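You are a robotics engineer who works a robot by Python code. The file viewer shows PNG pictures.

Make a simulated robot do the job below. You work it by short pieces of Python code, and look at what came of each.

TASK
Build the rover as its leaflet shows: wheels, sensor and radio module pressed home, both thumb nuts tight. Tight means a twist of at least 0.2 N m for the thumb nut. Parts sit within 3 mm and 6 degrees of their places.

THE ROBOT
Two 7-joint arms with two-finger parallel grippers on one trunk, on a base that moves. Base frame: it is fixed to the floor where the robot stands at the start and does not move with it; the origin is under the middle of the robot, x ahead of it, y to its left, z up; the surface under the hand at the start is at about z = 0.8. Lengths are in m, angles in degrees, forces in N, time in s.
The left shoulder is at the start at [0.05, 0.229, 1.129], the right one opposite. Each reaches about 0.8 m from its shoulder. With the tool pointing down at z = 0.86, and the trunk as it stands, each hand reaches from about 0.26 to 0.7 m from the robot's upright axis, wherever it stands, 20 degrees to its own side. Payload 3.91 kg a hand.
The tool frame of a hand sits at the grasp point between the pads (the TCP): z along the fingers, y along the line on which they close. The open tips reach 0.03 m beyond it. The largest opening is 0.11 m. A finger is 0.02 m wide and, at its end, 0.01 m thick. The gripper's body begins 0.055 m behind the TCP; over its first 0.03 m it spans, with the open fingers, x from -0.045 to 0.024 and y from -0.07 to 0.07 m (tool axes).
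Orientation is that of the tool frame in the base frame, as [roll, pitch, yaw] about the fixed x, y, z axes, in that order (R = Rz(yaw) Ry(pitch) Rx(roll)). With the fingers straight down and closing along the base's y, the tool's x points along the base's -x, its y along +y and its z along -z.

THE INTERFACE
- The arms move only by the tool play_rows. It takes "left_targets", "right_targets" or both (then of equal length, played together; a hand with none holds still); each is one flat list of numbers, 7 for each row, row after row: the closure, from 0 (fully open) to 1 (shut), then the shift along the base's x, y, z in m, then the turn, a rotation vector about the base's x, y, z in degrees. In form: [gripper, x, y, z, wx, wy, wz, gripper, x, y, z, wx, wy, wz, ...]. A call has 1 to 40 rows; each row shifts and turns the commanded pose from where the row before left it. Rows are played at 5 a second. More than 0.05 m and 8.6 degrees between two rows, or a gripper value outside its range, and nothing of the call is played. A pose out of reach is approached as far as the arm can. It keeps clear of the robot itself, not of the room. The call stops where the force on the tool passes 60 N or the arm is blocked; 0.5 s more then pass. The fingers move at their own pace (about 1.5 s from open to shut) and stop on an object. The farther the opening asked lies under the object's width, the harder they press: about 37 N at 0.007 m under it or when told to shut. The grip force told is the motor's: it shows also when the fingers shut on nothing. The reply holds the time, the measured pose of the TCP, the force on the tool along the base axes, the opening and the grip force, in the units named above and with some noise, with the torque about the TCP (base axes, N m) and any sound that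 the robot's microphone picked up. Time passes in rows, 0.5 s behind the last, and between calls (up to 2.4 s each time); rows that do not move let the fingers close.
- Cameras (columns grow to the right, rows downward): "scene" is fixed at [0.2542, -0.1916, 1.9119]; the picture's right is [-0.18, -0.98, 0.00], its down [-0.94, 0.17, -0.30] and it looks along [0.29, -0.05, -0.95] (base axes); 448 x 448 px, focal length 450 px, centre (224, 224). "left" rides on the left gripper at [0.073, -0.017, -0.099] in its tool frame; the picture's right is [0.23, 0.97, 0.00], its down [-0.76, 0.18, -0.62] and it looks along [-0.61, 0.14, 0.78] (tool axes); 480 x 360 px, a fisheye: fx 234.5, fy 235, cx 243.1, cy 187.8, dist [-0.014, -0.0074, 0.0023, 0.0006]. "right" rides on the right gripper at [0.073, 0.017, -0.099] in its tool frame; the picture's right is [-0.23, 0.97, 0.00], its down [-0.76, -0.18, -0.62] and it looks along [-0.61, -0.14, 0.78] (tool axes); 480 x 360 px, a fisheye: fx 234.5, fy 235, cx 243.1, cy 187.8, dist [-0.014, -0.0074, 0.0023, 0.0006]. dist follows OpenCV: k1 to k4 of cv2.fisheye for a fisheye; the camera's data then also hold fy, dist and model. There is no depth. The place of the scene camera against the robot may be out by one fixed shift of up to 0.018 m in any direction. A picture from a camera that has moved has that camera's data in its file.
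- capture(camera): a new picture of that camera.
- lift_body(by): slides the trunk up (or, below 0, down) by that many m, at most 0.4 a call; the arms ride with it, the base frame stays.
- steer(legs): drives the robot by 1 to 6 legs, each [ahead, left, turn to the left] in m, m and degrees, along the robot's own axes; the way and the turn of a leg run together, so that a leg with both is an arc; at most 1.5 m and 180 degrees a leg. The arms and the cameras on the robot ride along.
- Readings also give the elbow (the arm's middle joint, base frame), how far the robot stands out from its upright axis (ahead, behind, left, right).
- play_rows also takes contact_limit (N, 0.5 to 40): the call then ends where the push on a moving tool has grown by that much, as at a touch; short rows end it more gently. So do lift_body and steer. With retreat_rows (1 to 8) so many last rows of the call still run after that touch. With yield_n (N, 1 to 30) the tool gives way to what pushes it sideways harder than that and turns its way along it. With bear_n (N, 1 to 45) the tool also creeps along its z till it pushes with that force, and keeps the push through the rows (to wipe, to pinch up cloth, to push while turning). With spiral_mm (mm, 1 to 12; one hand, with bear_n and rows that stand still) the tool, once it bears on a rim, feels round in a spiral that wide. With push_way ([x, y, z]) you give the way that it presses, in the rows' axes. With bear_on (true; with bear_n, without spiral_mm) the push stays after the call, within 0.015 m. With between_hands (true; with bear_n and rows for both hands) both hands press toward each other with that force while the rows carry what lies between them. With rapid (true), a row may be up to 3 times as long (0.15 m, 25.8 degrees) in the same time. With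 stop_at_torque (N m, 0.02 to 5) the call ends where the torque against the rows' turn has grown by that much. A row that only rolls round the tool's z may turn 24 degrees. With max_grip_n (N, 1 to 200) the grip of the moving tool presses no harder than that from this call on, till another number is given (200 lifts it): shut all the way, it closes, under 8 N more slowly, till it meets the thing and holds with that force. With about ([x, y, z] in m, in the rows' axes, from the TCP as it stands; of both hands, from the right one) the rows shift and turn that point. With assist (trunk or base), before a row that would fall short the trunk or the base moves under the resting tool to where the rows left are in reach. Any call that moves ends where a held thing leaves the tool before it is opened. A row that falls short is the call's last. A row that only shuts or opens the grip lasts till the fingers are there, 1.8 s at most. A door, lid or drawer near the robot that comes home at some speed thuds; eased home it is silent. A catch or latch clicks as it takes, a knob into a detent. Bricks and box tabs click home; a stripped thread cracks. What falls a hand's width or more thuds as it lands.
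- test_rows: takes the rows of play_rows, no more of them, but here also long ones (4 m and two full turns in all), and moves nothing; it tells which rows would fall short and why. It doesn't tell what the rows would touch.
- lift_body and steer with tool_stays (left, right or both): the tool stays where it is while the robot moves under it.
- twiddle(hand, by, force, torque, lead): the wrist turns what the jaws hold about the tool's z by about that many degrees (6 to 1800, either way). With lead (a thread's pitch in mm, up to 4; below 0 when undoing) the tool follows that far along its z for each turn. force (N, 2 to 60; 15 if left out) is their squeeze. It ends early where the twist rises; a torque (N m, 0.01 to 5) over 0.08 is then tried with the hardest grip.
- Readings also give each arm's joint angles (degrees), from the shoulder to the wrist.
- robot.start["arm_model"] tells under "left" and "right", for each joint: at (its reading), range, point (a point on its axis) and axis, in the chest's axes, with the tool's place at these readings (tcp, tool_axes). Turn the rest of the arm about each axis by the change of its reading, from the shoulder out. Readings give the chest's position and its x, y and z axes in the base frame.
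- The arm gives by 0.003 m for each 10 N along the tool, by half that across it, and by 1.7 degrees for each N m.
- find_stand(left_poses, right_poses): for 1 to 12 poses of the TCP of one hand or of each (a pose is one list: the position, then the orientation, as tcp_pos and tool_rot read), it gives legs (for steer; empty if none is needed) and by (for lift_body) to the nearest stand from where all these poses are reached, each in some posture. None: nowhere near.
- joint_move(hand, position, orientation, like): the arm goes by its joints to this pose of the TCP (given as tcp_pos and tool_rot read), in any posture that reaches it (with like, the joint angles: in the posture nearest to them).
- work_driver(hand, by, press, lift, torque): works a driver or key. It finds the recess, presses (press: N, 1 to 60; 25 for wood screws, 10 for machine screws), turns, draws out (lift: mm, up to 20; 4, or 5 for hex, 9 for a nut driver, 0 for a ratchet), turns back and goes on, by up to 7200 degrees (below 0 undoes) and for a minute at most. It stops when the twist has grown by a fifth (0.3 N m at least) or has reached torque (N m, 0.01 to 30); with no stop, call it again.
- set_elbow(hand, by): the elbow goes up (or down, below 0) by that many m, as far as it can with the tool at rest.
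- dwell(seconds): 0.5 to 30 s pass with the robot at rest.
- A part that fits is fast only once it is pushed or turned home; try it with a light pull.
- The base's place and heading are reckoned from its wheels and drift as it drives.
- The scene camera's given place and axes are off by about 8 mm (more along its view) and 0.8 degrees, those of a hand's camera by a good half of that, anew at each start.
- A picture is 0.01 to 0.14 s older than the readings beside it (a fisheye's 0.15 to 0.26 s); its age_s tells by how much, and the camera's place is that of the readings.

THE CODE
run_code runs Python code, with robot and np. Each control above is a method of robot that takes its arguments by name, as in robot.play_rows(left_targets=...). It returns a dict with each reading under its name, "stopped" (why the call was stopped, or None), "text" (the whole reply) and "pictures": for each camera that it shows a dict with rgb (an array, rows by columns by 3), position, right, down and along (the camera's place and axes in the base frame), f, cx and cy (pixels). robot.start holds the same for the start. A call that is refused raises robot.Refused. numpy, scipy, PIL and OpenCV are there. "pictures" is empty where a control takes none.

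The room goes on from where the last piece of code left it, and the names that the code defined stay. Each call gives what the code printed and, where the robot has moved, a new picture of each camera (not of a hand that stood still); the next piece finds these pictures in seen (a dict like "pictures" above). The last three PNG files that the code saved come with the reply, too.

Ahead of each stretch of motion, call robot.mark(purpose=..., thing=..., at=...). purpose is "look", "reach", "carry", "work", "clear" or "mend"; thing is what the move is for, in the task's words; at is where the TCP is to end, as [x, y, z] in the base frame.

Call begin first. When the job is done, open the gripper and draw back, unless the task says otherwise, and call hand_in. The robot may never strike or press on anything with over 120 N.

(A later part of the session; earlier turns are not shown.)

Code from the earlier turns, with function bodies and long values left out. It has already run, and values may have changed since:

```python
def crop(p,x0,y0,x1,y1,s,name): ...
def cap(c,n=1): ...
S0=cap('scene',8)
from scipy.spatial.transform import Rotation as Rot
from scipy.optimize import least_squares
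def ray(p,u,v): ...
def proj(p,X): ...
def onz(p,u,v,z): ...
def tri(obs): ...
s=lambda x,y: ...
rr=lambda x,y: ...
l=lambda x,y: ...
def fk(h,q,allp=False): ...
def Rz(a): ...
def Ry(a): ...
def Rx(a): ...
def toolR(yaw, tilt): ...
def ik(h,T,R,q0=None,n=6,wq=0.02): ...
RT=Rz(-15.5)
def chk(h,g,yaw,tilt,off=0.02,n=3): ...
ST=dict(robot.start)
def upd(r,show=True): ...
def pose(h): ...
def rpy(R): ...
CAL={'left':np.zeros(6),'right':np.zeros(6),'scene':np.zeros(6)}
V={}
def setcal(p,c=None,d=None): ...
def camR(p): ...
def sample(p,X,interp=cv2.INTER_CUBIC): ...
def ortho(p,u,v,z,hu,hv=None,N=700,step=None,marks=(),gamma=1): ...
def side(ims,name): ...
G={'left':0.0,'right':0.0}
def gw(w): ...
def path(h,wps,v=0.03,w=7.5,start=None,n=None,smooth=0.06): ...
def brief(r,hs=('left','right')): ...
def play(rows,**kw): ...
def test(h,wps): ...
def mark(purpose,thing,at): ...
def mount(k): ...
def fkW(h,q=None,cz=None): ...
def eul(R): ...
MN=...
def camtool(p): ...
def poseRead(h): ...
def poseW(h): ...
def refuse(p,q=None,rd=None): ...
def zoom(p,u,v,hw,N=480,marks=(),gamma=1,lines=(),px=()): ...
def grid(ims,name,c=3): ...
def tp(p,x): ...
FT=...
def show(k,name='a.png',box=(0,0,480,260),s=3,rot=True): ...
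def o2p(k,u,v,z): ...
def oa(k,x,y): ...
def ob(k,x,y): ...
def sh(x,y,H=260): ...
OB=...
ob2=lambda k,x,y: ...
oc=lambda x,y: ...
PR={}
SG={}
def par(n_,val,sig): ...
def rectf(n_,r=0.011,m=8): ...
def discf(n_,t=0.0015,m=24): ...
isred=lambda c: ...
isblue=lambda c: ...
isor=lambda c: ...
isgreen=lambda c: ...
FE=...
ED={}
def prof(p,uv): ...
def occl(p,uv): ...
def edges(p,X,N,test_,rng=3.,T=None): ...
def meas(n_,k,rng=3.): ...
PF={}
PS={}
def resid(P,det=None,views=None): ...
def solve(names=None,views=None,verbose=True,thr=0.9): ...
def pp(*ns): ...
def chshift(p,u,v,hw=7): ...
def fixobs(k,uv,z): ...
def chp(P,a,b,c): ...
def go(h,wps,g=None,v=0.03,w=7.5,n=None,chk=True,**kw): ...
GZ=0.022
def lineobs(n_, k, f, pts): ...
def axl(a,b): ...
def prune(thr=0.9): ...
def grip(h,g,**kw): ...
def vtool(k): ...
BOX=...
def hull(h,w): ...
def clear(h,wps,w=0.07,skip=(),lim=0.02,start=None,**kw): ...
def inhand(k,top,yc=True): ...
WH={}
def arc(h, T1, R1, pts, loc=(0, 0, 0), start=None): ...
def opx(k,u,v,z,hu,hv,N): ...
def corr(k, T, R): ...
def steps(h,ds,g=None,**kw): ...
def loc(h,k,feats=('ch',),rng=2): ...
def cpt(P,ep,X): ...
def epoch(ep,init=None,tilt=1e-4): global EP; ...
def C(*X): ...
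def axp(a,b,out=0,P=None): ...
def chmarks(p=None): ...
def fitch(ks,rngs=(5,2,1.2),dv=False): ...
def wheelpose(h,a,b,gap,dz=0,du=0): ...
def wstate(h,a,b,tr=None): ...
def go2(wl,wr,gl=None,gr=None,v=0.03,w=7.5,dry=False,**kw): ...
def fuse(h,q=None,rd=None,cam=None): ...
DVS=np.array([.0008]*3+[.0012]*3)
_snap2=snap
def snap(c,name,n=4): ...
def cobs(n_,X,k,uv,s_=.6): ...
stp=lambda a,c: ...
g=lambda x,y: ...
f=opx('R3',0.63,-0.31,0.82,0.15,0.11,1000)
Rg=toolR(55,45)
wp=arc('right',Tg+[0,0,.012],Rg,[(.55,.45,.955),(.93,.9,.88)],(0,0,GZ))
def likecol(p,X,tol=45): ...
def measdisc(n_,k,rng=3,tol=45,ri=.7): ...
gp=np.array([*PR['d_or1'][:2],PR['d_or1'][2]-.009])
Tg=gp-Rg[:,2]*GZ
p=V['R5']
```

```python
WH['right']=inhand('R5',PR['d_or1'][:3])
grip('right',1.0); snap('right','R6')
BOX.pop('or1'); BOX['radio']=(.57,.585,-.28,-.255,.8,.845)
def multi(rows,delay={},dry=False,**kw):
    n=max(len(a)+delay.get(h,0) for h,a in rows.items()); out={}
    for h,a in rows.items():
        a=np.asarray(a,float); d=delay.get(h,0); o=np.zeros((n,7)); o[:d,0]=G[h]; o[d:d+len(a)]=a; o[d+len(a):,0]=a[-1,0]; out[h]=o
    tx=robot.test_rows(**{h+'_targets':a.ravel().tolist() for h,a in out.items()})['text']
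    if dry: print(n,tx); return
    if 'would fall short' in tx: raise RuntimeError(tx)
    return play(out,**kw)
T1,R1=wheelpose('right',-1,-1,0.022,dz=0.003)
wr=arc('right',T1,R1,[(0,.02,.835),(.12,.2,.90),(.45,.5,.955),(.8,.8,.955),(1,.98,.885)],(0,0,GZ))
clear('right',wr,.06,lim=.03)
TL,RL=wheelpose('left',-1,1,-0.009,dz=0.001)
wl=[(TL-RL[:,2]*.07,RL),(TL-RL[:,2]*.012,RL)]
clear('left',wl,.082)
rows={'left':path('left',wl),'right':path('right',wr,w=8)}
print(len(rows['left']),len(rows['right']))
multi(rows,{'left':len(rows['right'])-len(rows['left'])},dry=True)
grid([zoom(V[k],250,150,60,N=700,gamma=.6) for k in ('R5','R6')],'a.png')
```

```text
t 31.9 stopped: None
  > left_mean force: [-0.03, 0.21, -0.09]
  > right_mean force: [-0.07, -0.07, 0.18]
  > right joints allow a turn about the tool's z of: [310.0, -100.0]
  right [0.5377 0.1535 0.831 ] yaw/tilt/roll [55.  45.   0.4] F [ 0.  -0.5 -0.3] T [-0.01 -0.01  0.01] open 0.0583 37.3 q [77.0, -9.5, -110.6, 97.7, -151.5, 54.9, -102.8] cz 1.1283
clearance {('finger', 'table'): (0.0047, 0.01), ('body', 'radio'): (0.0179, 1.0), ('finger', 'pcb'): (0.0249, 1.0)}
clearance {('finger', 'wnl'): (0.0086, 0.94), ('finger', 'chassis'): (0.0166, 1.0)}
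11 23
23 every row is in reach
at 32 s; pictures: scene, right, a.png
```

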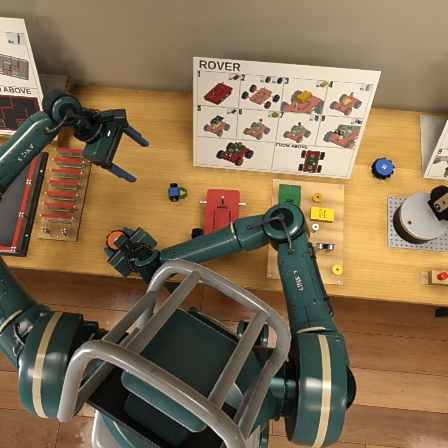

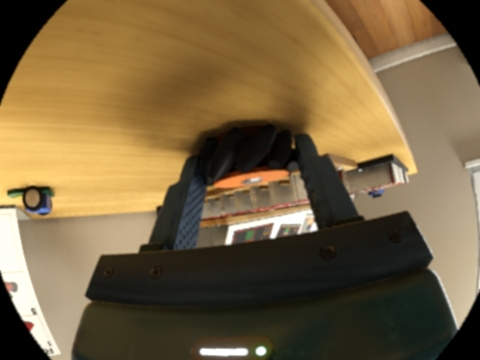

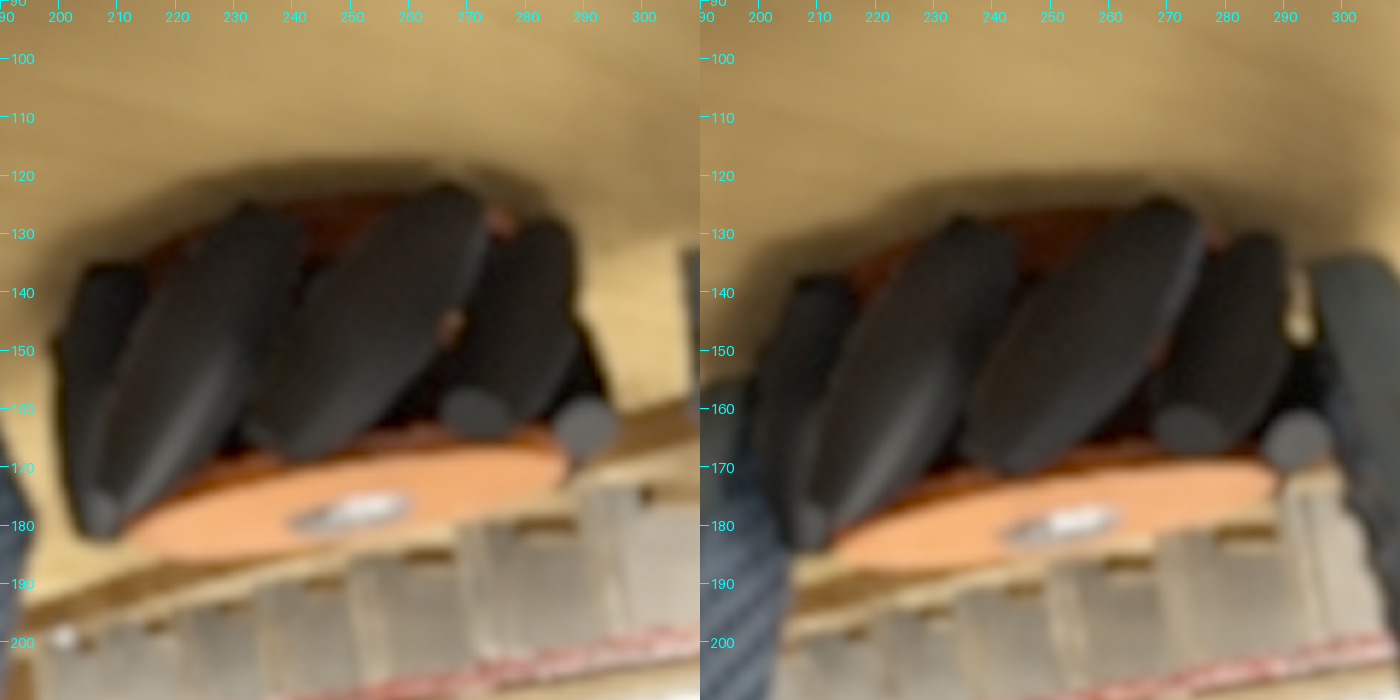

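```python
_path=path
def path(h,wps,v=0.03,w=7.5,start=None,n=None,smooth=0.06):
    r=_path(h,wps,v,w,start,None if n is None else max(n-1,1),smooth); return np.r_[r,[[r[-1,0],0,0,0,0,0,0]]]
ED.pop(('td_or1','R5')); SG['dv_R4']=(np.zeros(6),np.array([.0012]*3+[.002]*3))
par('d_tmp',PR['d_or1'],np.array([.002,.002,.002,1e-5])); measdisc('d_tmp','R6',3,35); solve(['d_tmp'],['R6']); measdisc('d_tmp','R6',1.2,35); solve(['d_tmp'],['R6']); pp('d_tmp')
print(inhand('R6',PR['d_tmp'][:3],False)); WH['right']=inhand('R6',[*PR['d_or1'][:2],PR['d_tmp'][2]]); print(WH['right']); ED.pop(('td_tmp','R6')); PR.pop('d_tmp')
rows={'left':path('left',wl),'right':path('right',wr,w=8)}
mark('carry','orange wheel',wheelpose('right',-1,-1,-.014)[0])
multi(rows,{'left':len(rows['right'])-len(rows['left'])})
snap('left','L12'); snap('right','R7')
for k in ('L12','R7'): print(V[k]['fk'][0],V[k]['rd'][0],V[k]['camt'][0])
side([ortho(V['L12'],0.61,-0.07,0.838,0.1,0.07,N=1000,marks=chmarks(V['L12'])),ortho(V['R7'],0.61,-0.14,0.838,0.1,0.07,N=1000,marks=chmarks(V['R7']))],'a.png')
```

```text
rms 1.32 n 17
{('td_tmp', 'R6'): 0.7}
rms 1.24 n 17
{('td_tmp', 'R6'): 0.66}
d_tmp [546.  165.7 826.   23. ] +- [0.9 1.  0.2 0. ]
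(array([-0.0067, -0.    ,  0.0142]), array([0.7077, 0.    , 0.7065]))
(array([-0.0074,  0.    ,  0.0149]), array([0.7077, 0.    , 0.7065]))
t 37.0 stopped: None
  > left joints allow a turn about the tool's z of: [140.0, -200.0]
  > right joints allow a turn about the tool's z of: [230.0, -110.0]
  left [ 0.5582 -0.0042  0.8621] yaw/tilt/roll [ 91.8 -48.1  -0.6] F [-0.4  0.1 -0.1] T [ 0.01 -0.02  0.01] open 0.0817 0.0 q [67.0, 56.3, -92.7, 122.9, -89.1, 34.6, -32.6] cz 1.1281
  right [ 0.5693 -0.21    0.8548] yaw/tilt/roll [-87.2 -44.7  -0.1] F [ 0.3  0.5 -0.6] T [-0.03 -0.02  0.01] open 0.0582 36.7 q [45.2, 61.6, -64.2, 116.8, -79.3, 55.2, -54.4] cz 1.1281
[ 0.558  -0.0046  0.8622] [ 0.5585 -0.0033  0.8626] [ 0.5582 -0.0051  0.8618]
[ 0.5693 -0.21    0.8549] [ 0.5693 -0.2102  0.8553] [ 0.5706 -0.209   0.856 ]
at 37 s; pictures: scene, right, left, a.png
```

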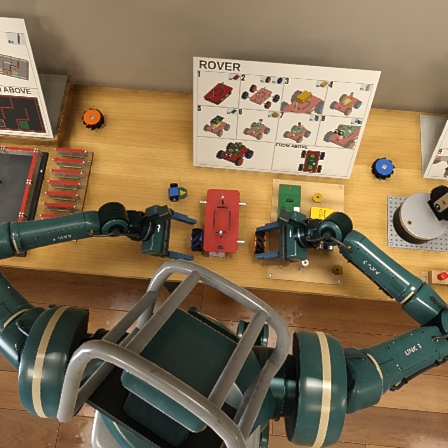

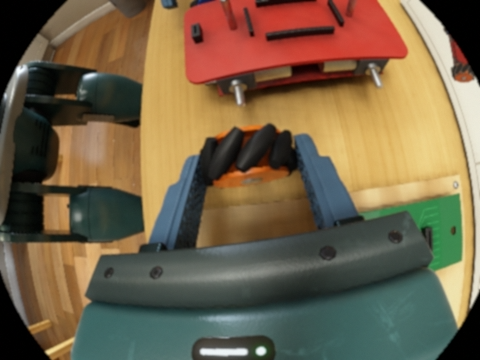

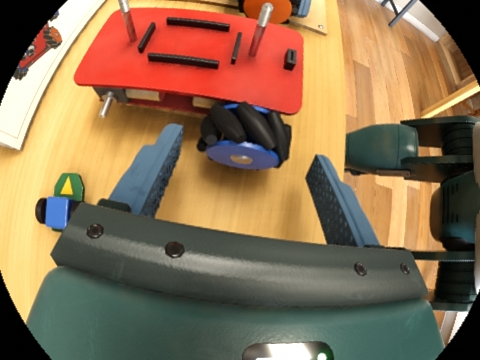

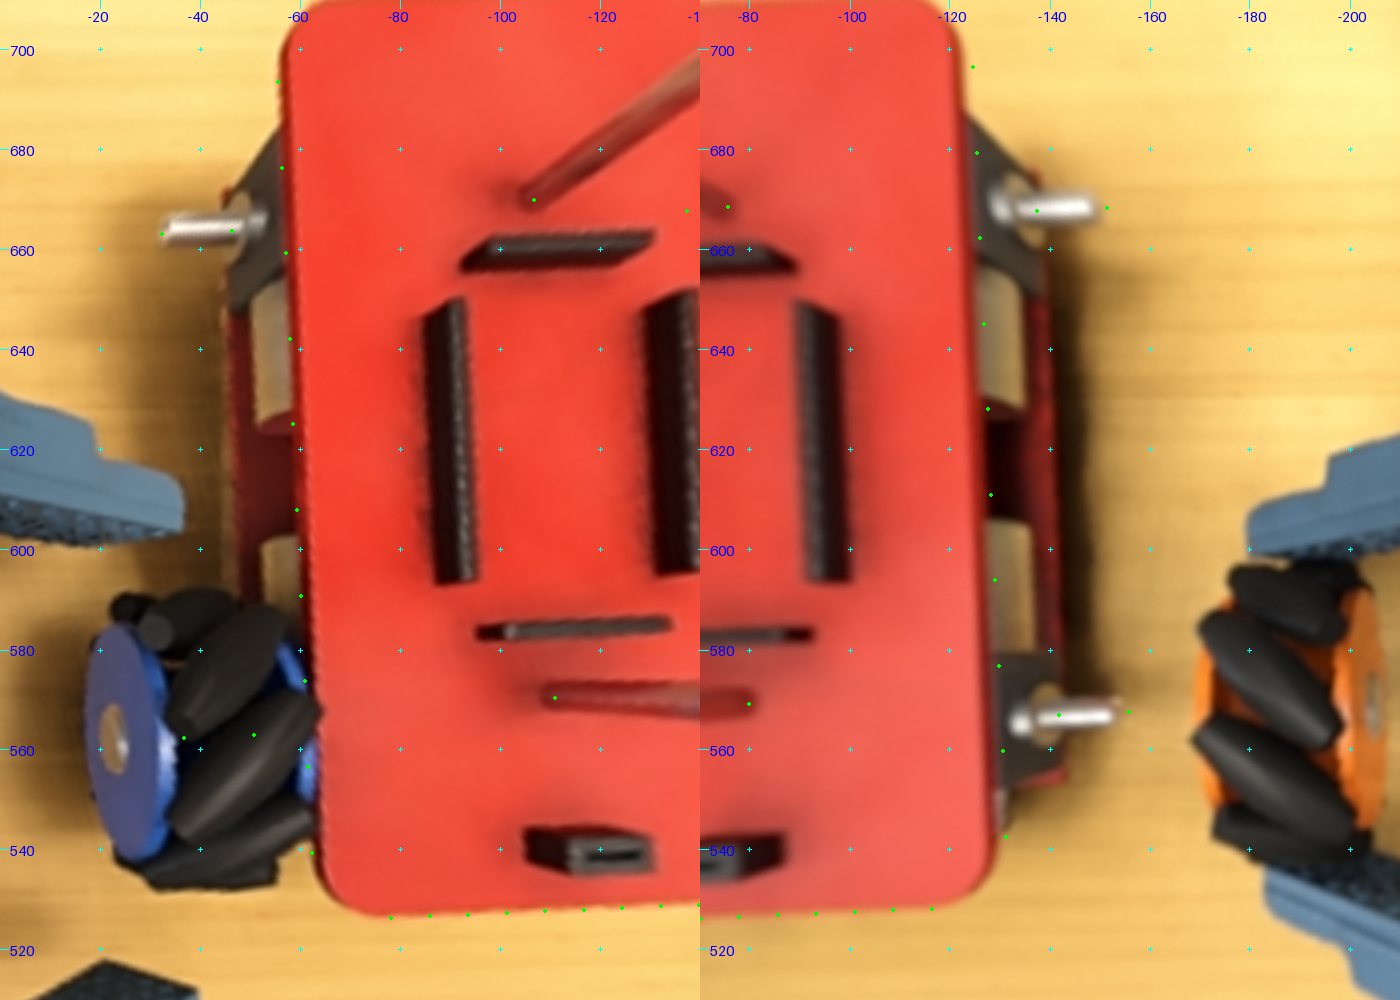

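```python
def cline(n_,A,B,k,pts): lineobs(n_+'_'+EP,k,lambda P,ep=EP:(cpt(P,ep,A(P)),cpt(P,ep,B(P))),pts)
def caxl(a,b,k,pts): cline('axl%d%d'%(a,b),lambda P:axp(a,b,-.025,P),lambda P:axp(a,b,.005,P),k,pts)
f=opx('L12',0.61,-0.07,0.838,0.1,0.07,1000)
caxl(1,1,'L12',[f(180,230),f(230,227.5)]); cobs('afl',lambda P:axp(1,1,0,P),'L12',f(166,231)); cobs('sock',lambda P:P['sock'],'L12',f(613,856))
cobs('snb',stp(-1,0),'L12',f(553,695)); cobs('sfb',stp(1,0),'L12',f(533,198))
f0=opx('R7',0.61,-0.14,0.838,0.1,0.07,1000); f=lambda x,y:f0(x-700,y)
caxl(1,-1,'R7',[f(1035,211),f(1085,208.5)]); caxl(-1,-1,'R7',[f(1055,714.5),f(1105,712.5)])
cobs('afr',lambda P:axp(1,-1,0,P),'R7',f(1097,208)); cobs('anr',lambda P:axp(-1,-1,0,P),'R7',f(1119,712)); cobs('snb',stp(-1,0),'R7',f(745,702)); cobs('sfb',stp(1,0),'R7',f(722,207))
SG['ch']=(np.r_[SG['ch'][0][:6],.003],np.r_[SG['ch'][1][:6],.0002])
for k in ('L12','R7'): meas('c_b',k,3.5)
solve()
for k in ('L12','R7'): meas('c_b',k,1.5)
solve(); prune(); solve(); pp('cal','ch','cp','ax','stud','sock','dv','fing')
print(wstate('right',-1,-1,vtool('R7')),wstate('left',-1,1,vtool('L12')))
grid([zoom(V['R7'],240,90,40,N=700,gamma=.7,marks=chmarks(V['R7']),px=ED['c_b','R7'][:,1:3]),zoom(V['L12'],270,20,40,N=700,gamma=.7,marks=[vtool('R7')[0]+vtool('R7')[1]@(WH['right'][0]+WH['right'][1]*.0245+.023*(np.cos(a)*np.array([0,1,0])+np.sin(a)*np.cross([0,1,0],WH['right'][1]))) for a in np.arange(0,6.3,.3)])],'a.png')
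```

```text
rms 0.6 n 795
{('or1', 'R4'): array([-0.1,  1.2]), ('ax_nl', 'L3'): array([-1. ,  0.1]), ('ax_fl', 'L6'): array([-0.6,  1.3]), ('ax_nr', 'L2'): array([ 1. , -0.6]), ('sock_b', 'L11'): array([ 0.7, -0.9]), ('afl_b', 'L12'): array([-0.2,  0.9]), ('d_or1', 'L4'): array([-0.8]), ('ch_nt', 'L4'): 1.41}
rms 0.55 n 789
{('or1', 'R4'): array([-0.1,  1.2]), ('ax_nl', 'L3'): array([-1. ,  0.1]), ('ax_fl', 'L6'): array([-0.6,  1.3]), ('ax_nr', 'L2'): array([ 1. , -0.5]), ('sock_b', 'L11'): array([ 0.7, -0.9]), ('afl_b', 'L12'): array([-0.3,  1. ]), ('d_or1', 'L4'): array([-0.8]), ('ch_nt', 'L4'): 1.41}
rms 0.54 n 788
{('or1', 'R4'): array([-0.1,  1.1]), ('ax_nl', 'L3'): array([-1. ,  0.1]), ('ax_fl', 'L6'): array([-0.6,  1.3]), ('ax_nr', 'L2'): array([ 1. , -0.5]), ('sock_b', 'L11'): array([ 0.7, -0.9]), ('afl_b', 'L12'): array([-0.3,  1. ]), ('d_or1', 'L4'): array([-0.8]), ('ch_nt', 'L4'): 1.4}
cal_left [-3.3  1.7  4.3  8.7  1.3  3.1] +- [0.3 0.3 0.6 1.6 1.4 1.2]
cal_right [-2.7 -2.1 -2.2 -4.2 -1.4 -5.1] +- [0.3 0.4 0.7 2.2 1.9 1.4]
fing [ 1.2  9.8 29.6] +- [0.2 0.1 0.4]
ch [612.8 -88.2   3.7 853.6  81.8  41.9   3.4] +- [0.3 0.3 2.  0.5 0.2 0.1 0.2]
dv_L1 [ 1.2  0.2 -0.5 -0.5  1.1 -1. ] +- [0.5 0.5 0.5 1.1 0.9 0.9]
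dv_L2 [-0.2  0.  -0.2 -0.2 -0.1 -0.6] +- [0.4 0.4 0.4 1.1 0.9 0.8]
dv_R1 [ 0.2 -0.2 -0.  -0.3  0.2 -0.1] +- [0.6 0.6 0.6 1.1 1.1 1. ]
dv_L3 [-0.8  1.  -0.2  1.5 -0.3  0. ] +- [0.4 0.4 0.4 1.1 0.9 0.8]
ax [ 50.4  59.2 -15.4   0.3] +- [0.2 0.2 0.2 0.1]
stud [44.1 45.2  0.2] +- [0.2 0.3 0.2]
dv_L4 [ 0.2 -0.8  0.3 -0.4 -0.5  1. ] +- [0.4 0.4 0.5 1.2 1.1 1.1]
dv_L6 [-0.3 -0.6  0.7  0.1  0.3 -0.4] +- [0.4 0.4 0.4 1.1 1.1 1.1]
dv_L7 [-0.1  0.6  0.2 -0.3 -0.2  0.3] +- [0.4 0.4 0.4 1.2 1.1 1.1]
dv_L11 [-0.   0.5  0.1 -0.2  0.   0.2] +- [0.5 0.6 0.6 1.1 1.1 1.1]
dv_R3 [-0.1 -0.4  0.1 -0.1 -0.2  0.5] +- [0.5 0.4 0.5 1.1 1.1 1. ]
cp_b [615.  -93.7  43.   -0.    0.    0. ] +- [0.4 0.3 1.9 0.  0.1 0.1]
sock [-70.1  -0.    8.4] +- [0.3 0.2 0.4]
dv_R4 [-0.4  1.8 -0.6  0.2 -0.4 -0.6] +- [0.6 0.6 0.9 1.9 2.  1.9]
dv_R5 [ 0. -0. -0.  0.  0.  0.] +- [0.8 0.8 0.8 1.2 1.2 1.2]
dv_R6 [0. 0. 0. 0. 0. 0.] +- [0.8 0.8 0.8 1.2 1.2 1.2]
dv_L12 [ 0.2  0.1  0.2 -0.  -0.2  0.1] +- [0.4 0.4 0.4 1.1 1.1 1.1]
dv_R7 [-0.1  0.6 -0.2 -0.2  0.   0. ] +- [0.4 0.5 0.5 1.2 1.1 1.1]
right mouth - tip (mm) [ -0.8 -25.5   1.1]
left mouth - tip (mm) [-3.1  0.5  9.6]
[-0.0008 -0.0255  0.0011] [-0.0031  0.0005  0.0096]
at 37 s; pictures: a.png
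```

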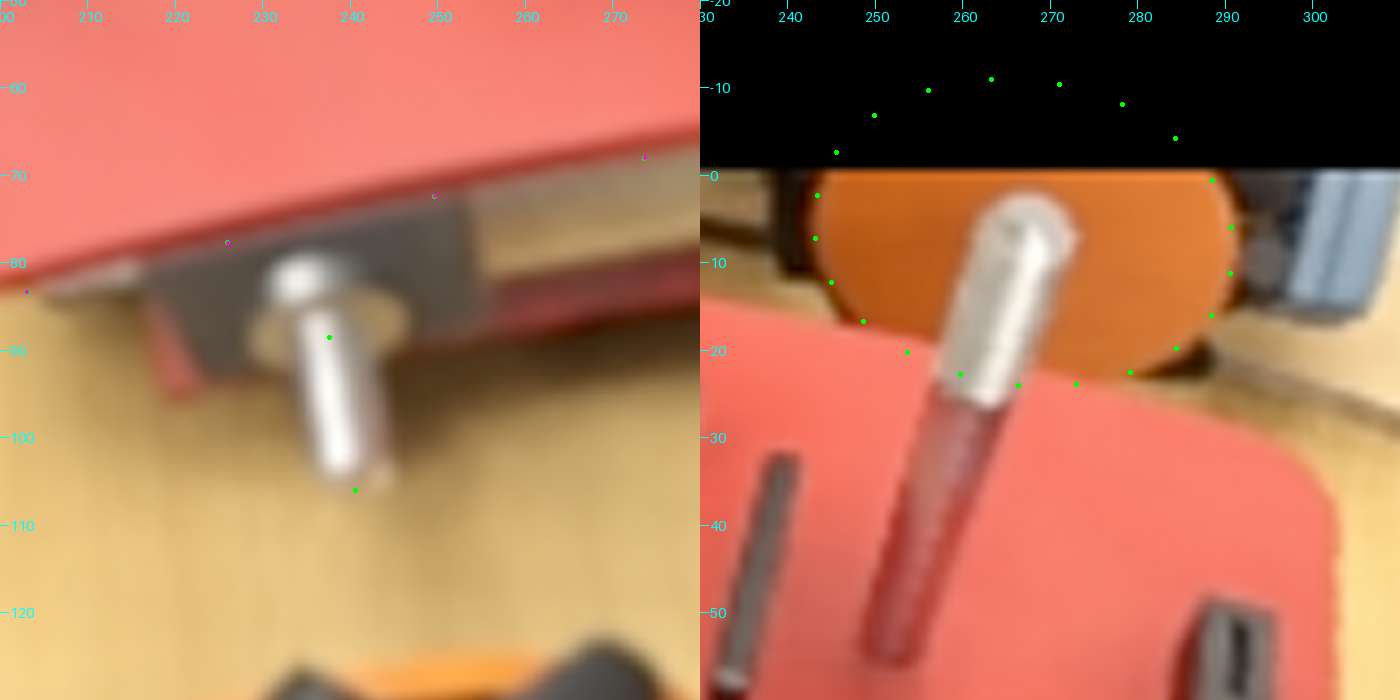

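```python
TL,RL=wheelpose('left',-1,1,-0.009,dz=0.0008); TR,RR=wheelpose('right',-1,-1,0.003,dz=0.0005)
multi({'left':path('left',[corr('L12',TL,RL)],n=5),'right':path('right',[corr('R7',TR,RR)],n=5)})
grip('left',1.0)
def loc(h,k,feats=None,rng=3):
    snap(h,k)
    for r_ in (rng,1.2):
        for n_ in feats or ['c_'+EP]: meas(n_,k,r_)
        solve(['dv_'+k],[k],verbose=False)
    pp('dv_'+k); return vtool(k)
def forget(*ks):
    for key in [x for x in ED if x[1] in ks]: ED.pop(key)
    for k in ks: PR.pop('dv_'+k,None)
wstate('left',-1,1,loc('left','L13')); wstate('right',-1,-1,loc('right','R8')); forget('L13','R8','R5','R6')
grid([zoom(V[k],250,140,60,N=700,gamma=.7) for k in ('L13','R8')],'a.png')
```

```text
t 38.3 stopped: None
  > left joints allow a turn about the tool's z of: [140.0, -200.0]
  > right joints allow a turn about the tool's z of: [220.0, -120.0]
  left [ 0.5631 -0.014   0.8531] yaw/tilt/roll [ 92.8 -48.2   0.1] F [-0.5  1.6  0. ] T [-0.04 -0.02  0.01] open 0.0817 0.0 q [66.2, 53.8, -93.0, 120.8, -90.7, 33.8, -31.1] cz 1.1281
  right [ 0.5687 -0.1865  0.855 ] yaw/tilt/roll [-87.7 -45.2  -0.1] F [ 0.1  1.1 -0.5] T [-0.   -0.03 -0.03] open 0.0582 36.8 q [45.7, 58.3, -65.2, 117.5, -83.0, 54.0, -49.6] cz 1.1281
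t 39.5 stopped: None
  > left_mean force: [-0.02, 0.15, -0.02]
  > right_mean force: [0.13, -0.18, -0.34]
  > left joints allow a turn about the tool's z of: [140.0, -200.0]
  left [ 0.5624 -0.0139  0.8524] yaw/tilt/roll [ 92.8 -48.2   0.2] F [-0.3  0.3 -0.1] T [-0.04  0.04 -0.02] open 0.0587 36.7 q [66.1, 53.8, -93.1, 120.8, -90.7, 33.8, -31.1] cz 1.1281
rms 0.96 n 35
rms 0.42 n 33
dv_L13 [ 0.4  0.  -0.   0.1  0.2 -0.7] +- [0.2 0.2 0.2 1.1 1.1 1.1]
left mouth - tip (mm) [ 0.6 -9.4 -0.1]
rms 0.69 n 35
rms 0.56 n 30
dv_R8 [-0.8  0.4  0.3 -0.2 -0.  -1.4] +- [0.2 0.2 0.2 1.2 1.1 1.1]
right mouth - tip (mm) [-0.9 -2.   0.4]
at 40 s; pictures: scene, right, left, a.png
```

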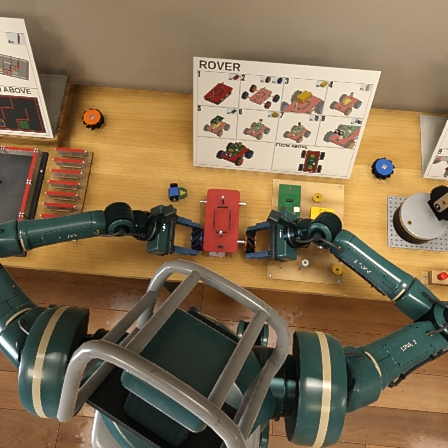

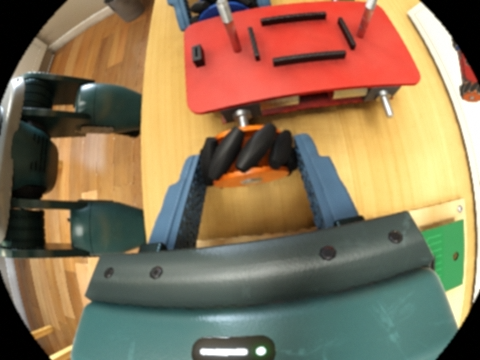

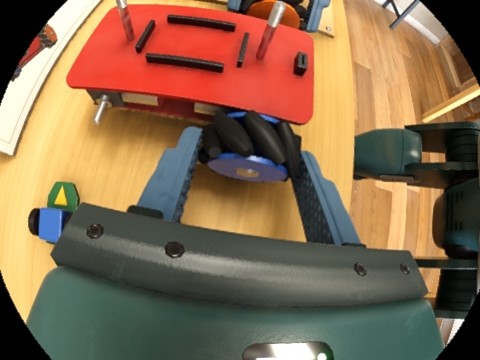

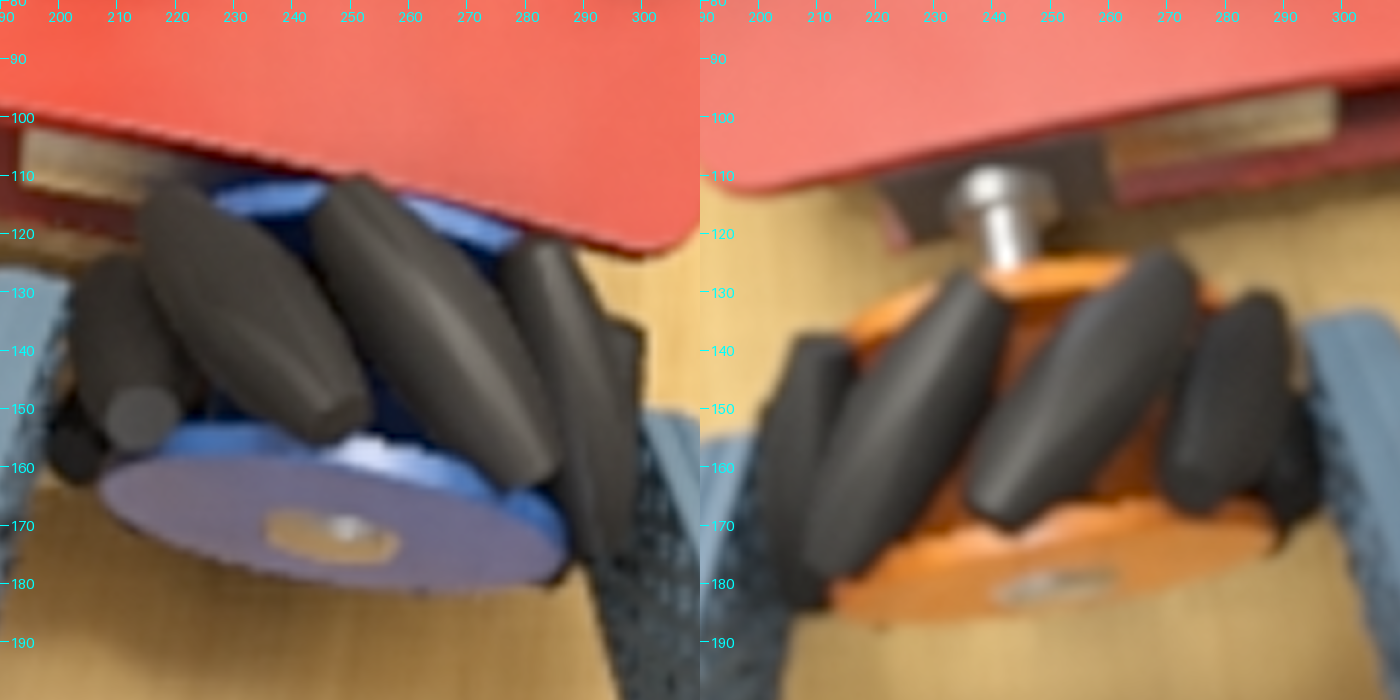

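```python
mark('work','wheels',wheelpose('right',-1,-1,-.014)[0])
steps('right',[(.7,1,0)]+[(-.07,1.6,0)]*9,contact_limit=7)
wstate('right',-1,-1); brief(ST,['left'])
snap('right','R9'); snap('left','L14')
grid([zoom(V[k],250,140,60,N=700,gamma=.7) for k in ('L14','R9')],'a.png')
```

```text
t 41.9 stopped: None
  > right joints allow a turn about the tool's z of: [220.0, -120.0]
  right [ 0.5687 -0.1725  0.8546] yaw/tilt/roll [-87.8 -45.   -0.2] F [ 0.1 -2.9 -2.5] T [-0.08  0.02 -0.03] open 0.0582 36.6 q [46.4, 56.0, -66.0, 117.7, -85.7, 54.0, -46.3] cz 1.1281
right mouth - tip (mm) [ 0.4 12.7  0.6]
t 41.9 stopped: None
  > right joints allow a turn about the tool's z of: [220.0, -120.0]
  left [ 0.5626 -0.0137  0.8526] yaw/tilt/roll [ 92.8 -48.1   0.2] F [0.3 1.6 0.1] T [ 0.01  0.   -0.01] open 0.0587 37.5 q [66.2, 53.8, -93.1, 120.8, -90.7, 33.9, -31.1] cz 1.1281
at 42 s; pictures: scene, right, a.png
```

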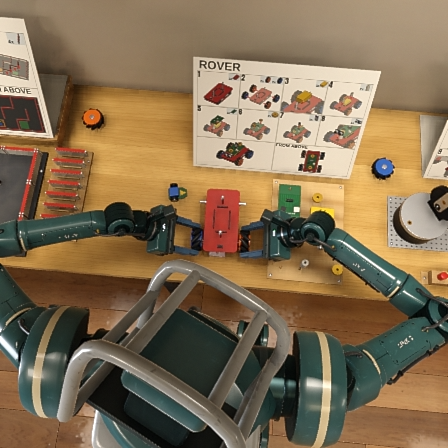

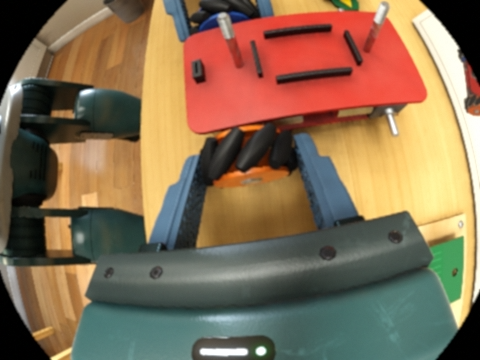

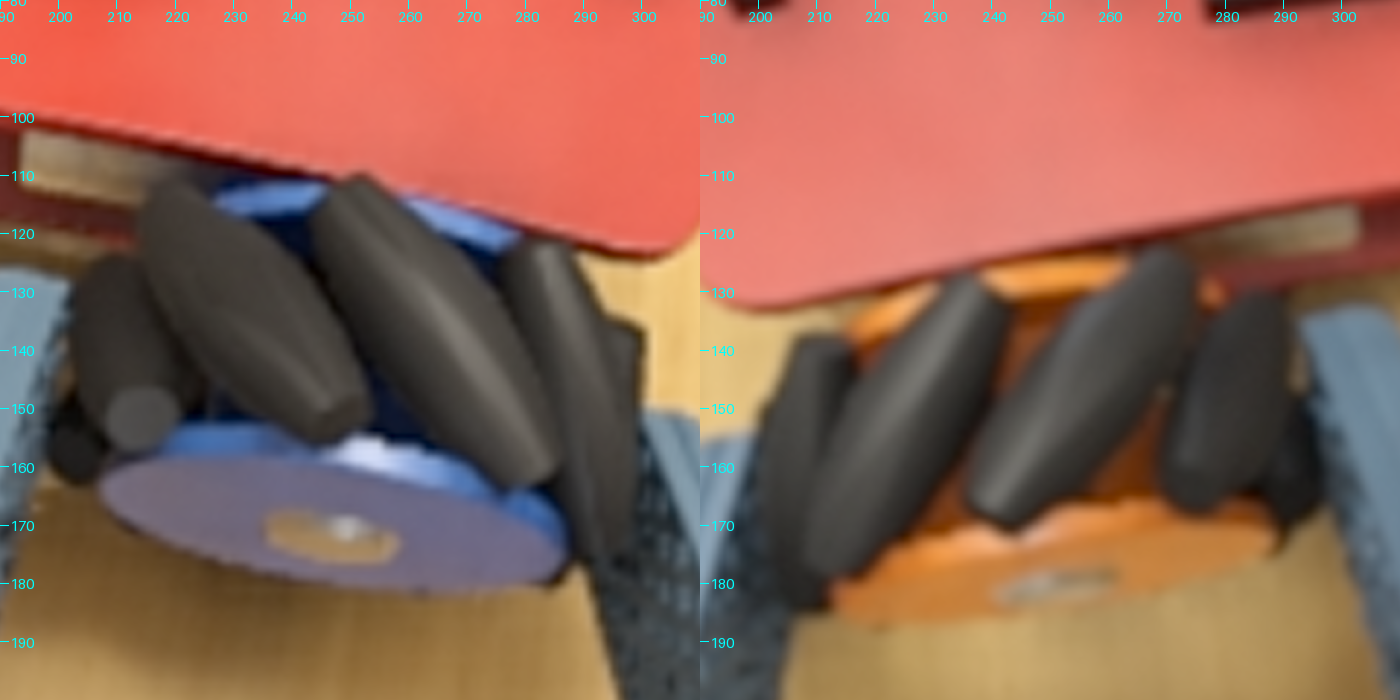

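```python
def steps2(dl,dr,**kw):
    mk=lambda h,ds:[[G[h],*(RT@np.array(d[:3],float)/1000),*(RT@np.array(d[3:] if len(d)>3 else (0,0,0),float))] for d in ds]
    r=play({'left':mk('left',dl),'right':mk('right',dr)},**kw); print('  span fk',(fkW('left')[0]-fkW('right')[0])*1000,'read',(poseRead('left')[0]-poseRead('right')[0])*1000); return r
print((fkW('left')[0]-fkW('right')[0])*1000,(poseRead('left')[0]-poseRead('right')[0])*1000)
steps2([(0,0,-.15)]*8,[(-.04,1,-.15)]*8,contact_limit=25)
snap('right','R10'); snap('left','L15')
grid([zoom(V[k],250,140,60,N=700,gamma=.7) for k in ('L15','R10')],'a.png')
```

```text
[ -5.6479 158.4318  -1.8886] [ -7.0147 159.6311  -2.1   ]
t 43.8 stopped: None
  > left joints allow a turn about the tool's z of: [140.0, -200.0]
  > right joints allow a turn about the tool's z of: [210.0, -120.0]
  > heard: snap, snap
  left [ 0.5636 -0.0113  0.8526] yaw/tilt/roll [ 92.8 -48.2   0.2] F [-1.   9.7  4. ] T [-0.03  0.06 -0.11] open 0.0587 37.0 q [66.1, 54.2, -92.9, 120.7, -89.9, 34.0, -32.0] cz 1.1281
  right [ 0.57   -0.1679  0.8549] yaw/tilt/roll [-87.9 -44.6  -0.1] F [  0.9 -13.9   0.7] T [-0.15  0.02 -0.01] open 0.0582 36.9 q [46.8, 55.1, -66.2, 117.7, -86.9, 54.3, -44.8] cz 1.1281
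  span fk [ -6.0005 156.3327  -2.0552] read [ -7.1442 157.1046  -2.6   ]
at 44 s; pictures: scene, right, a.png
```

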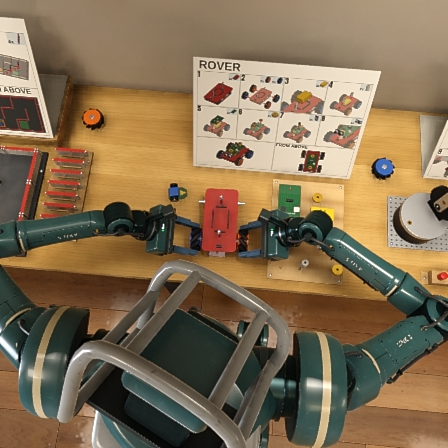

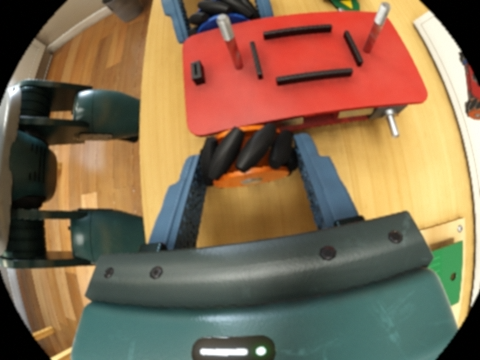

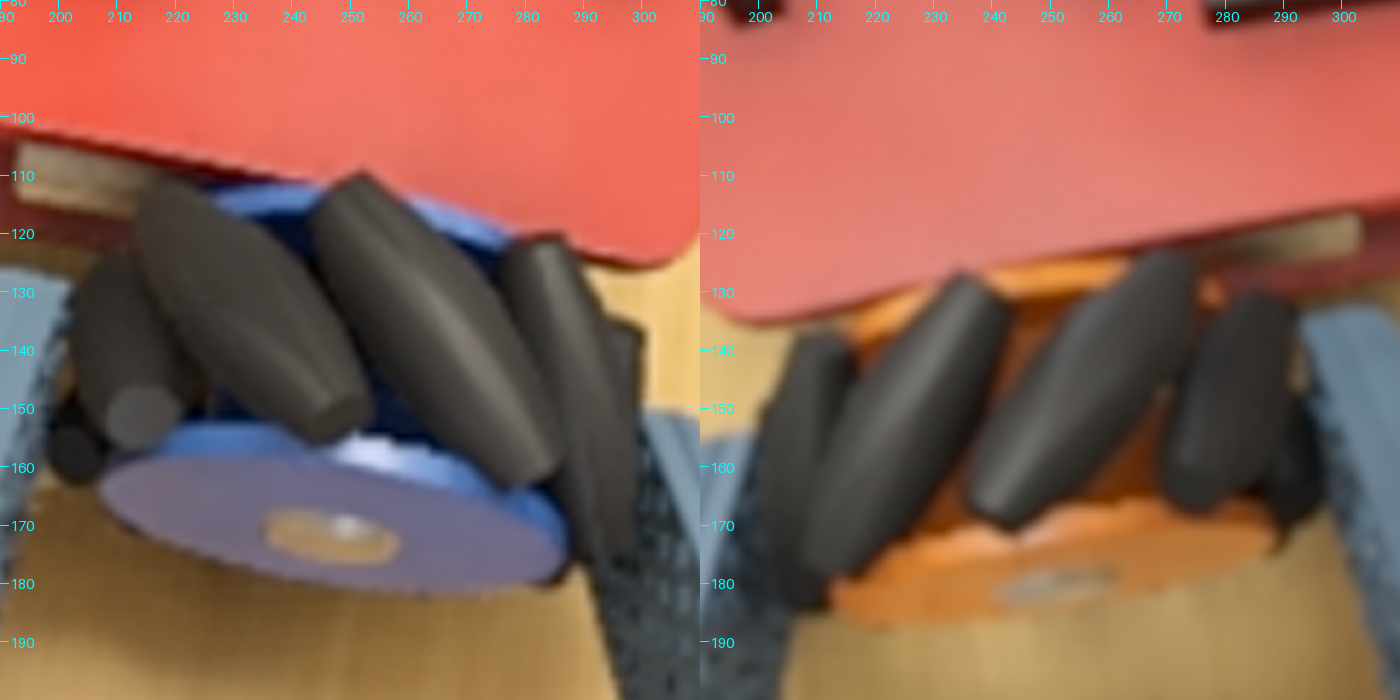

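```python
steps2([(-.08,2,.35)]*4+[(0,0,0)]*2,[(0,0,.25)]*4+[(0,0,0)]*2)
snap('right','R11'); snap('left','L16')
grid([zoom(V[k],250,140,60,N=700,gamma=.7) for k in ('L16','R11')],'a.png')
```

```text
t 45.1 stopped: None
  > left_mean force: [-0.27, 1.29, 0.11]
  > right_mean force: [0.56, -2.33, -3.72]
  > left joints allow a turn about the tool's z of: [140.0, -200.0]
  > right joints allow a turn about the tool's z of: [210.0, -120.0]
  left [ 0.562  -0.0076  0.8523] yaw/tilt/roll [ 92.8 -48.2   0.3] F [-1.5  1.2  0.4] T [-0.    0.01 -0.08] open 0.0587 36.8 q [65.9, 55.0, -92.8, 121.0, -89.1, 34.1, -33.1] cz 1.1281
  right [ 0.5683 -0.1632  0.8547] yaw/tilt/roll [-87.8 -44.7  -0.1] F [ 1.3 -1.4 -3.2] T [-0.29  0.   -0.1 ] open 0.0582 36.9 q [46.9, 54.6, -66.5, 118.0, -87.6, 54.1, -44.0] cz 1.1281
  span fk [ -6.1433 155.966   -2.2508] read [ -6.8187 154.8081  -2.7   ]
at 45 s; pictures: scene, right, left, a.png
```

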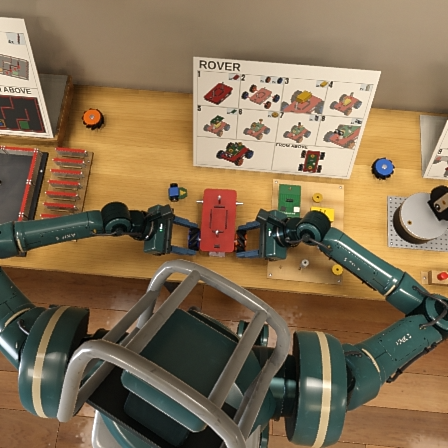

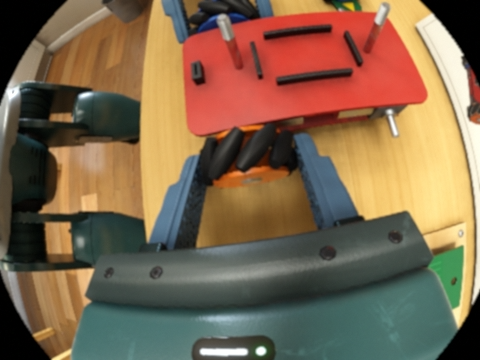

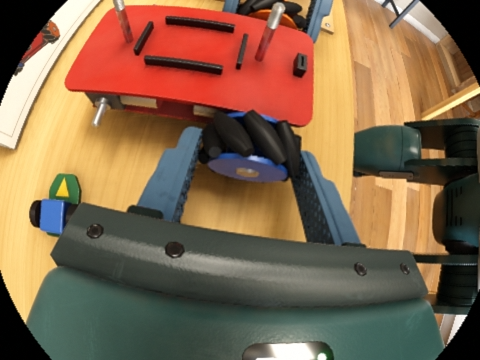

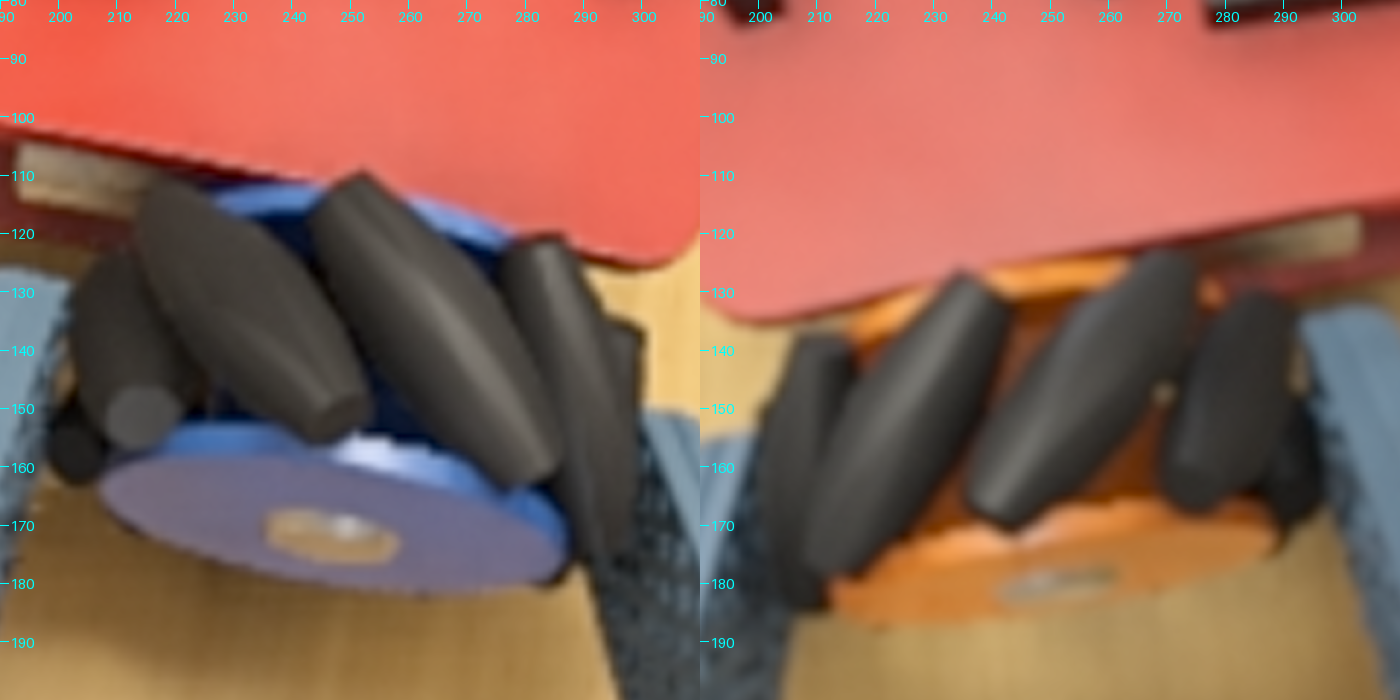

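```python
steps2([(-.04,.9,.1)]*2+[(0,0,0)]*2,[(0,-1.1,-.2)]*2+[(0,0,0)]*2)
snap('right','R12'); snap('left','L17')
grid([zoom(V[k],250,140,60,N=700,gamma=.7) for k in ('L17','R12')],'a.png')
```

```text
t 46.0 stopped: None
  > left_mean force: [-2.46, -4.2, -0.38]
  > right_mean force: [2.53, 4.04, -2.34]
  > left joints allow a turn about the tool's z of: [130.0, -300.0]
  > right joints allow a turn about the tool's z of: [220.0, -120.0]
  left [ 0.5627 -0.0067  0.8524] yaw/tilt/roll [ 92.7 -48.1   0.2] F [-1.2 -2.6  0.7] T [ 0.14  0.02 -0.12] open 0.0587 37.1 q [65.9, 55.1, -92.7, 120.9, -88.9, 34.2, -33.4] cz 1.1281
  right [ 0.5688 -0.1626  0.8547] yaw/tilt/roll [-87.9 -45.1   0. ] F [ 1.5  3.6 -3.7] T [-0.24 -0.04 -0.21] open 0.0582 36.9 q [46.7, 54.6, -66.4, 117.9, -87.4, 53.7, -44.3] cz 1.1281
  span fk [ -5.8255 156.3121  -2.2028] read [ -6.749  154.9312  -2.4   ]
at 46 s; pictures: scene, a.png
```

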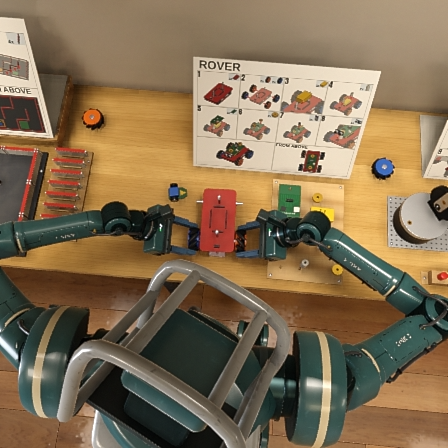

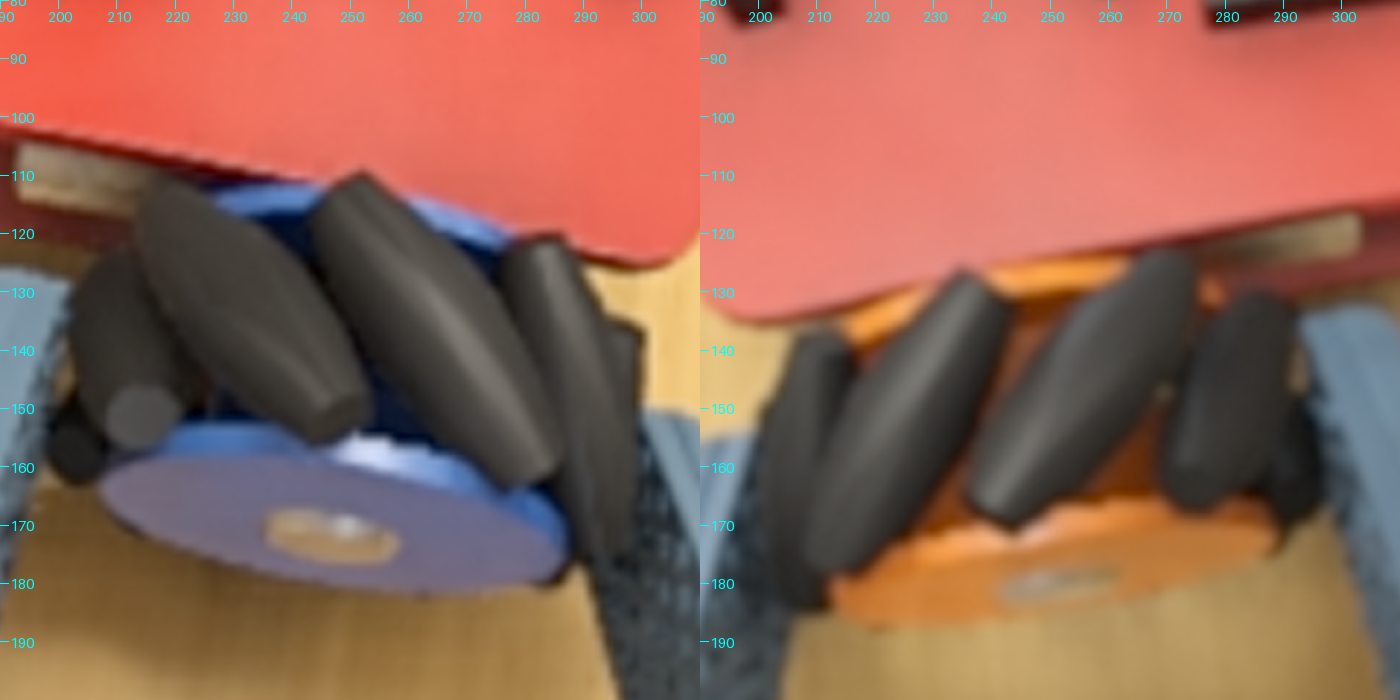

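```python
SC=dict(V['S2']); SC['rgb']=S0['rgb']
sp=lambda x,y:(150+x/7-.5,165+y/7-.5)
pts=[(PR['p_tr_nl'],sp(842,770)),(PR['p_tr_nr'],sp(1323,814)),(PR['p_tr_fr'],sp(1333,157)),(PR['p_tr_fl'],sp(883,120)),(PR['p_spA'],sp(1160,433)),(PR['p_nutA'],sp(1176,224)),(PR['p_pcb_hn'],sp(968,387)),(PR['p_pcb_hf'],sp(979,163)),
(PF['blue1'](PR),sp(90,553)),(PF['or1'](PR),(351/3-.5,719/3-.5)),(PF['stud_f_top'](PR),sp(498,230)),(PF['stud_n_top'](PR),sp(472,474)),(PR['p_toy'],sp(166,185)),(PF['sock'](PR),sp(467,574)),(PR['p_rack_ct'],(229/3-.5,724/3-.5))]
def f(c):
    setcal(SC,c,np.zeros(6)); return np.r_[(proj(SC,np.array([a for a,_ in pts]))-np.array([b for _,b in pts])).ravel()/.4,c/np.array([.012]*3+[.015]*3)]
s_=least_squares(f,np.zeros(6)); CAL['scene']=s_.x; print(s_.x,(s_.fun[:-6]*.4).std()); setcal(SC); setcal(V['S2'])
for nm,(x,y,z) in {'or2':(275,351,.826),'blue2':(1153,500,.826),'wall far L':(168,446,.85),'wall far R':(260,454,.85),'rack fr':(278,456,.808),'toybase':(1261,648,.87),'leaf bl':(580,497,.8),'leaf br':(1049,535,.8),'box':(186,428,.8),'box2':(220,262,.8),'back':(400,270,.8),'back2':(1200,333,.8),'leafR':(1268,533,.8),'leafR2':(1260,346,.8),'plate':(1162,589,.8)}.items(): print(nm,onz(SC,x/3-.5,y/3-.5,z))
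# leaflet plane
print('leaf top l',tri([(SC,580/3-.5,171/3-.5),(V['R4'],59,353)]))
grid([zoom(SC,80,135,45,N=700),zoom(SC,390,180,55,N=700)],'a.png')
```

```text
[ 0.0197  0.0094 -0.0203 -0.0111 -0.0069 -0.0049] 0.27697183783949275
or2 [0.8867 0.2938 0.826 ]
blue2 [ 0.8117 -0.5075  0.826 ]
wall far L [0.772  0.3614 0.85  ]
wall far R [0.7718 0.2793 0.85  ]
rack fr [0.7904 0.2788 0.808 ]
toybase [ 0.6662 -0.5799  0.87  ]
leaf bl [0.7791 0.0009 0.8   ]
leaf br [ 0.7812 -0.4231  0.8   ]
box [0.8142 0.3717 0.8   ]
box2 [0.9912 0.3741 0.8   ]
back [0.9983 0.2001 0.8   ]
back2 [ 0.9999 -0.5613  0.8   ]
leafR [ 0.8014 -0.6186  0.8   ]
leafR2 [ 0.9912 -0.617   0.8   ]
plate [ 0.7387 -0.5236  0.8   ]
leaf top l (array([ 0.9191, -0.0051,  1.0752]), [array([1.1, 0.3]), array([1.1, 0. ])])
at 46 s; pictures: a.png
```

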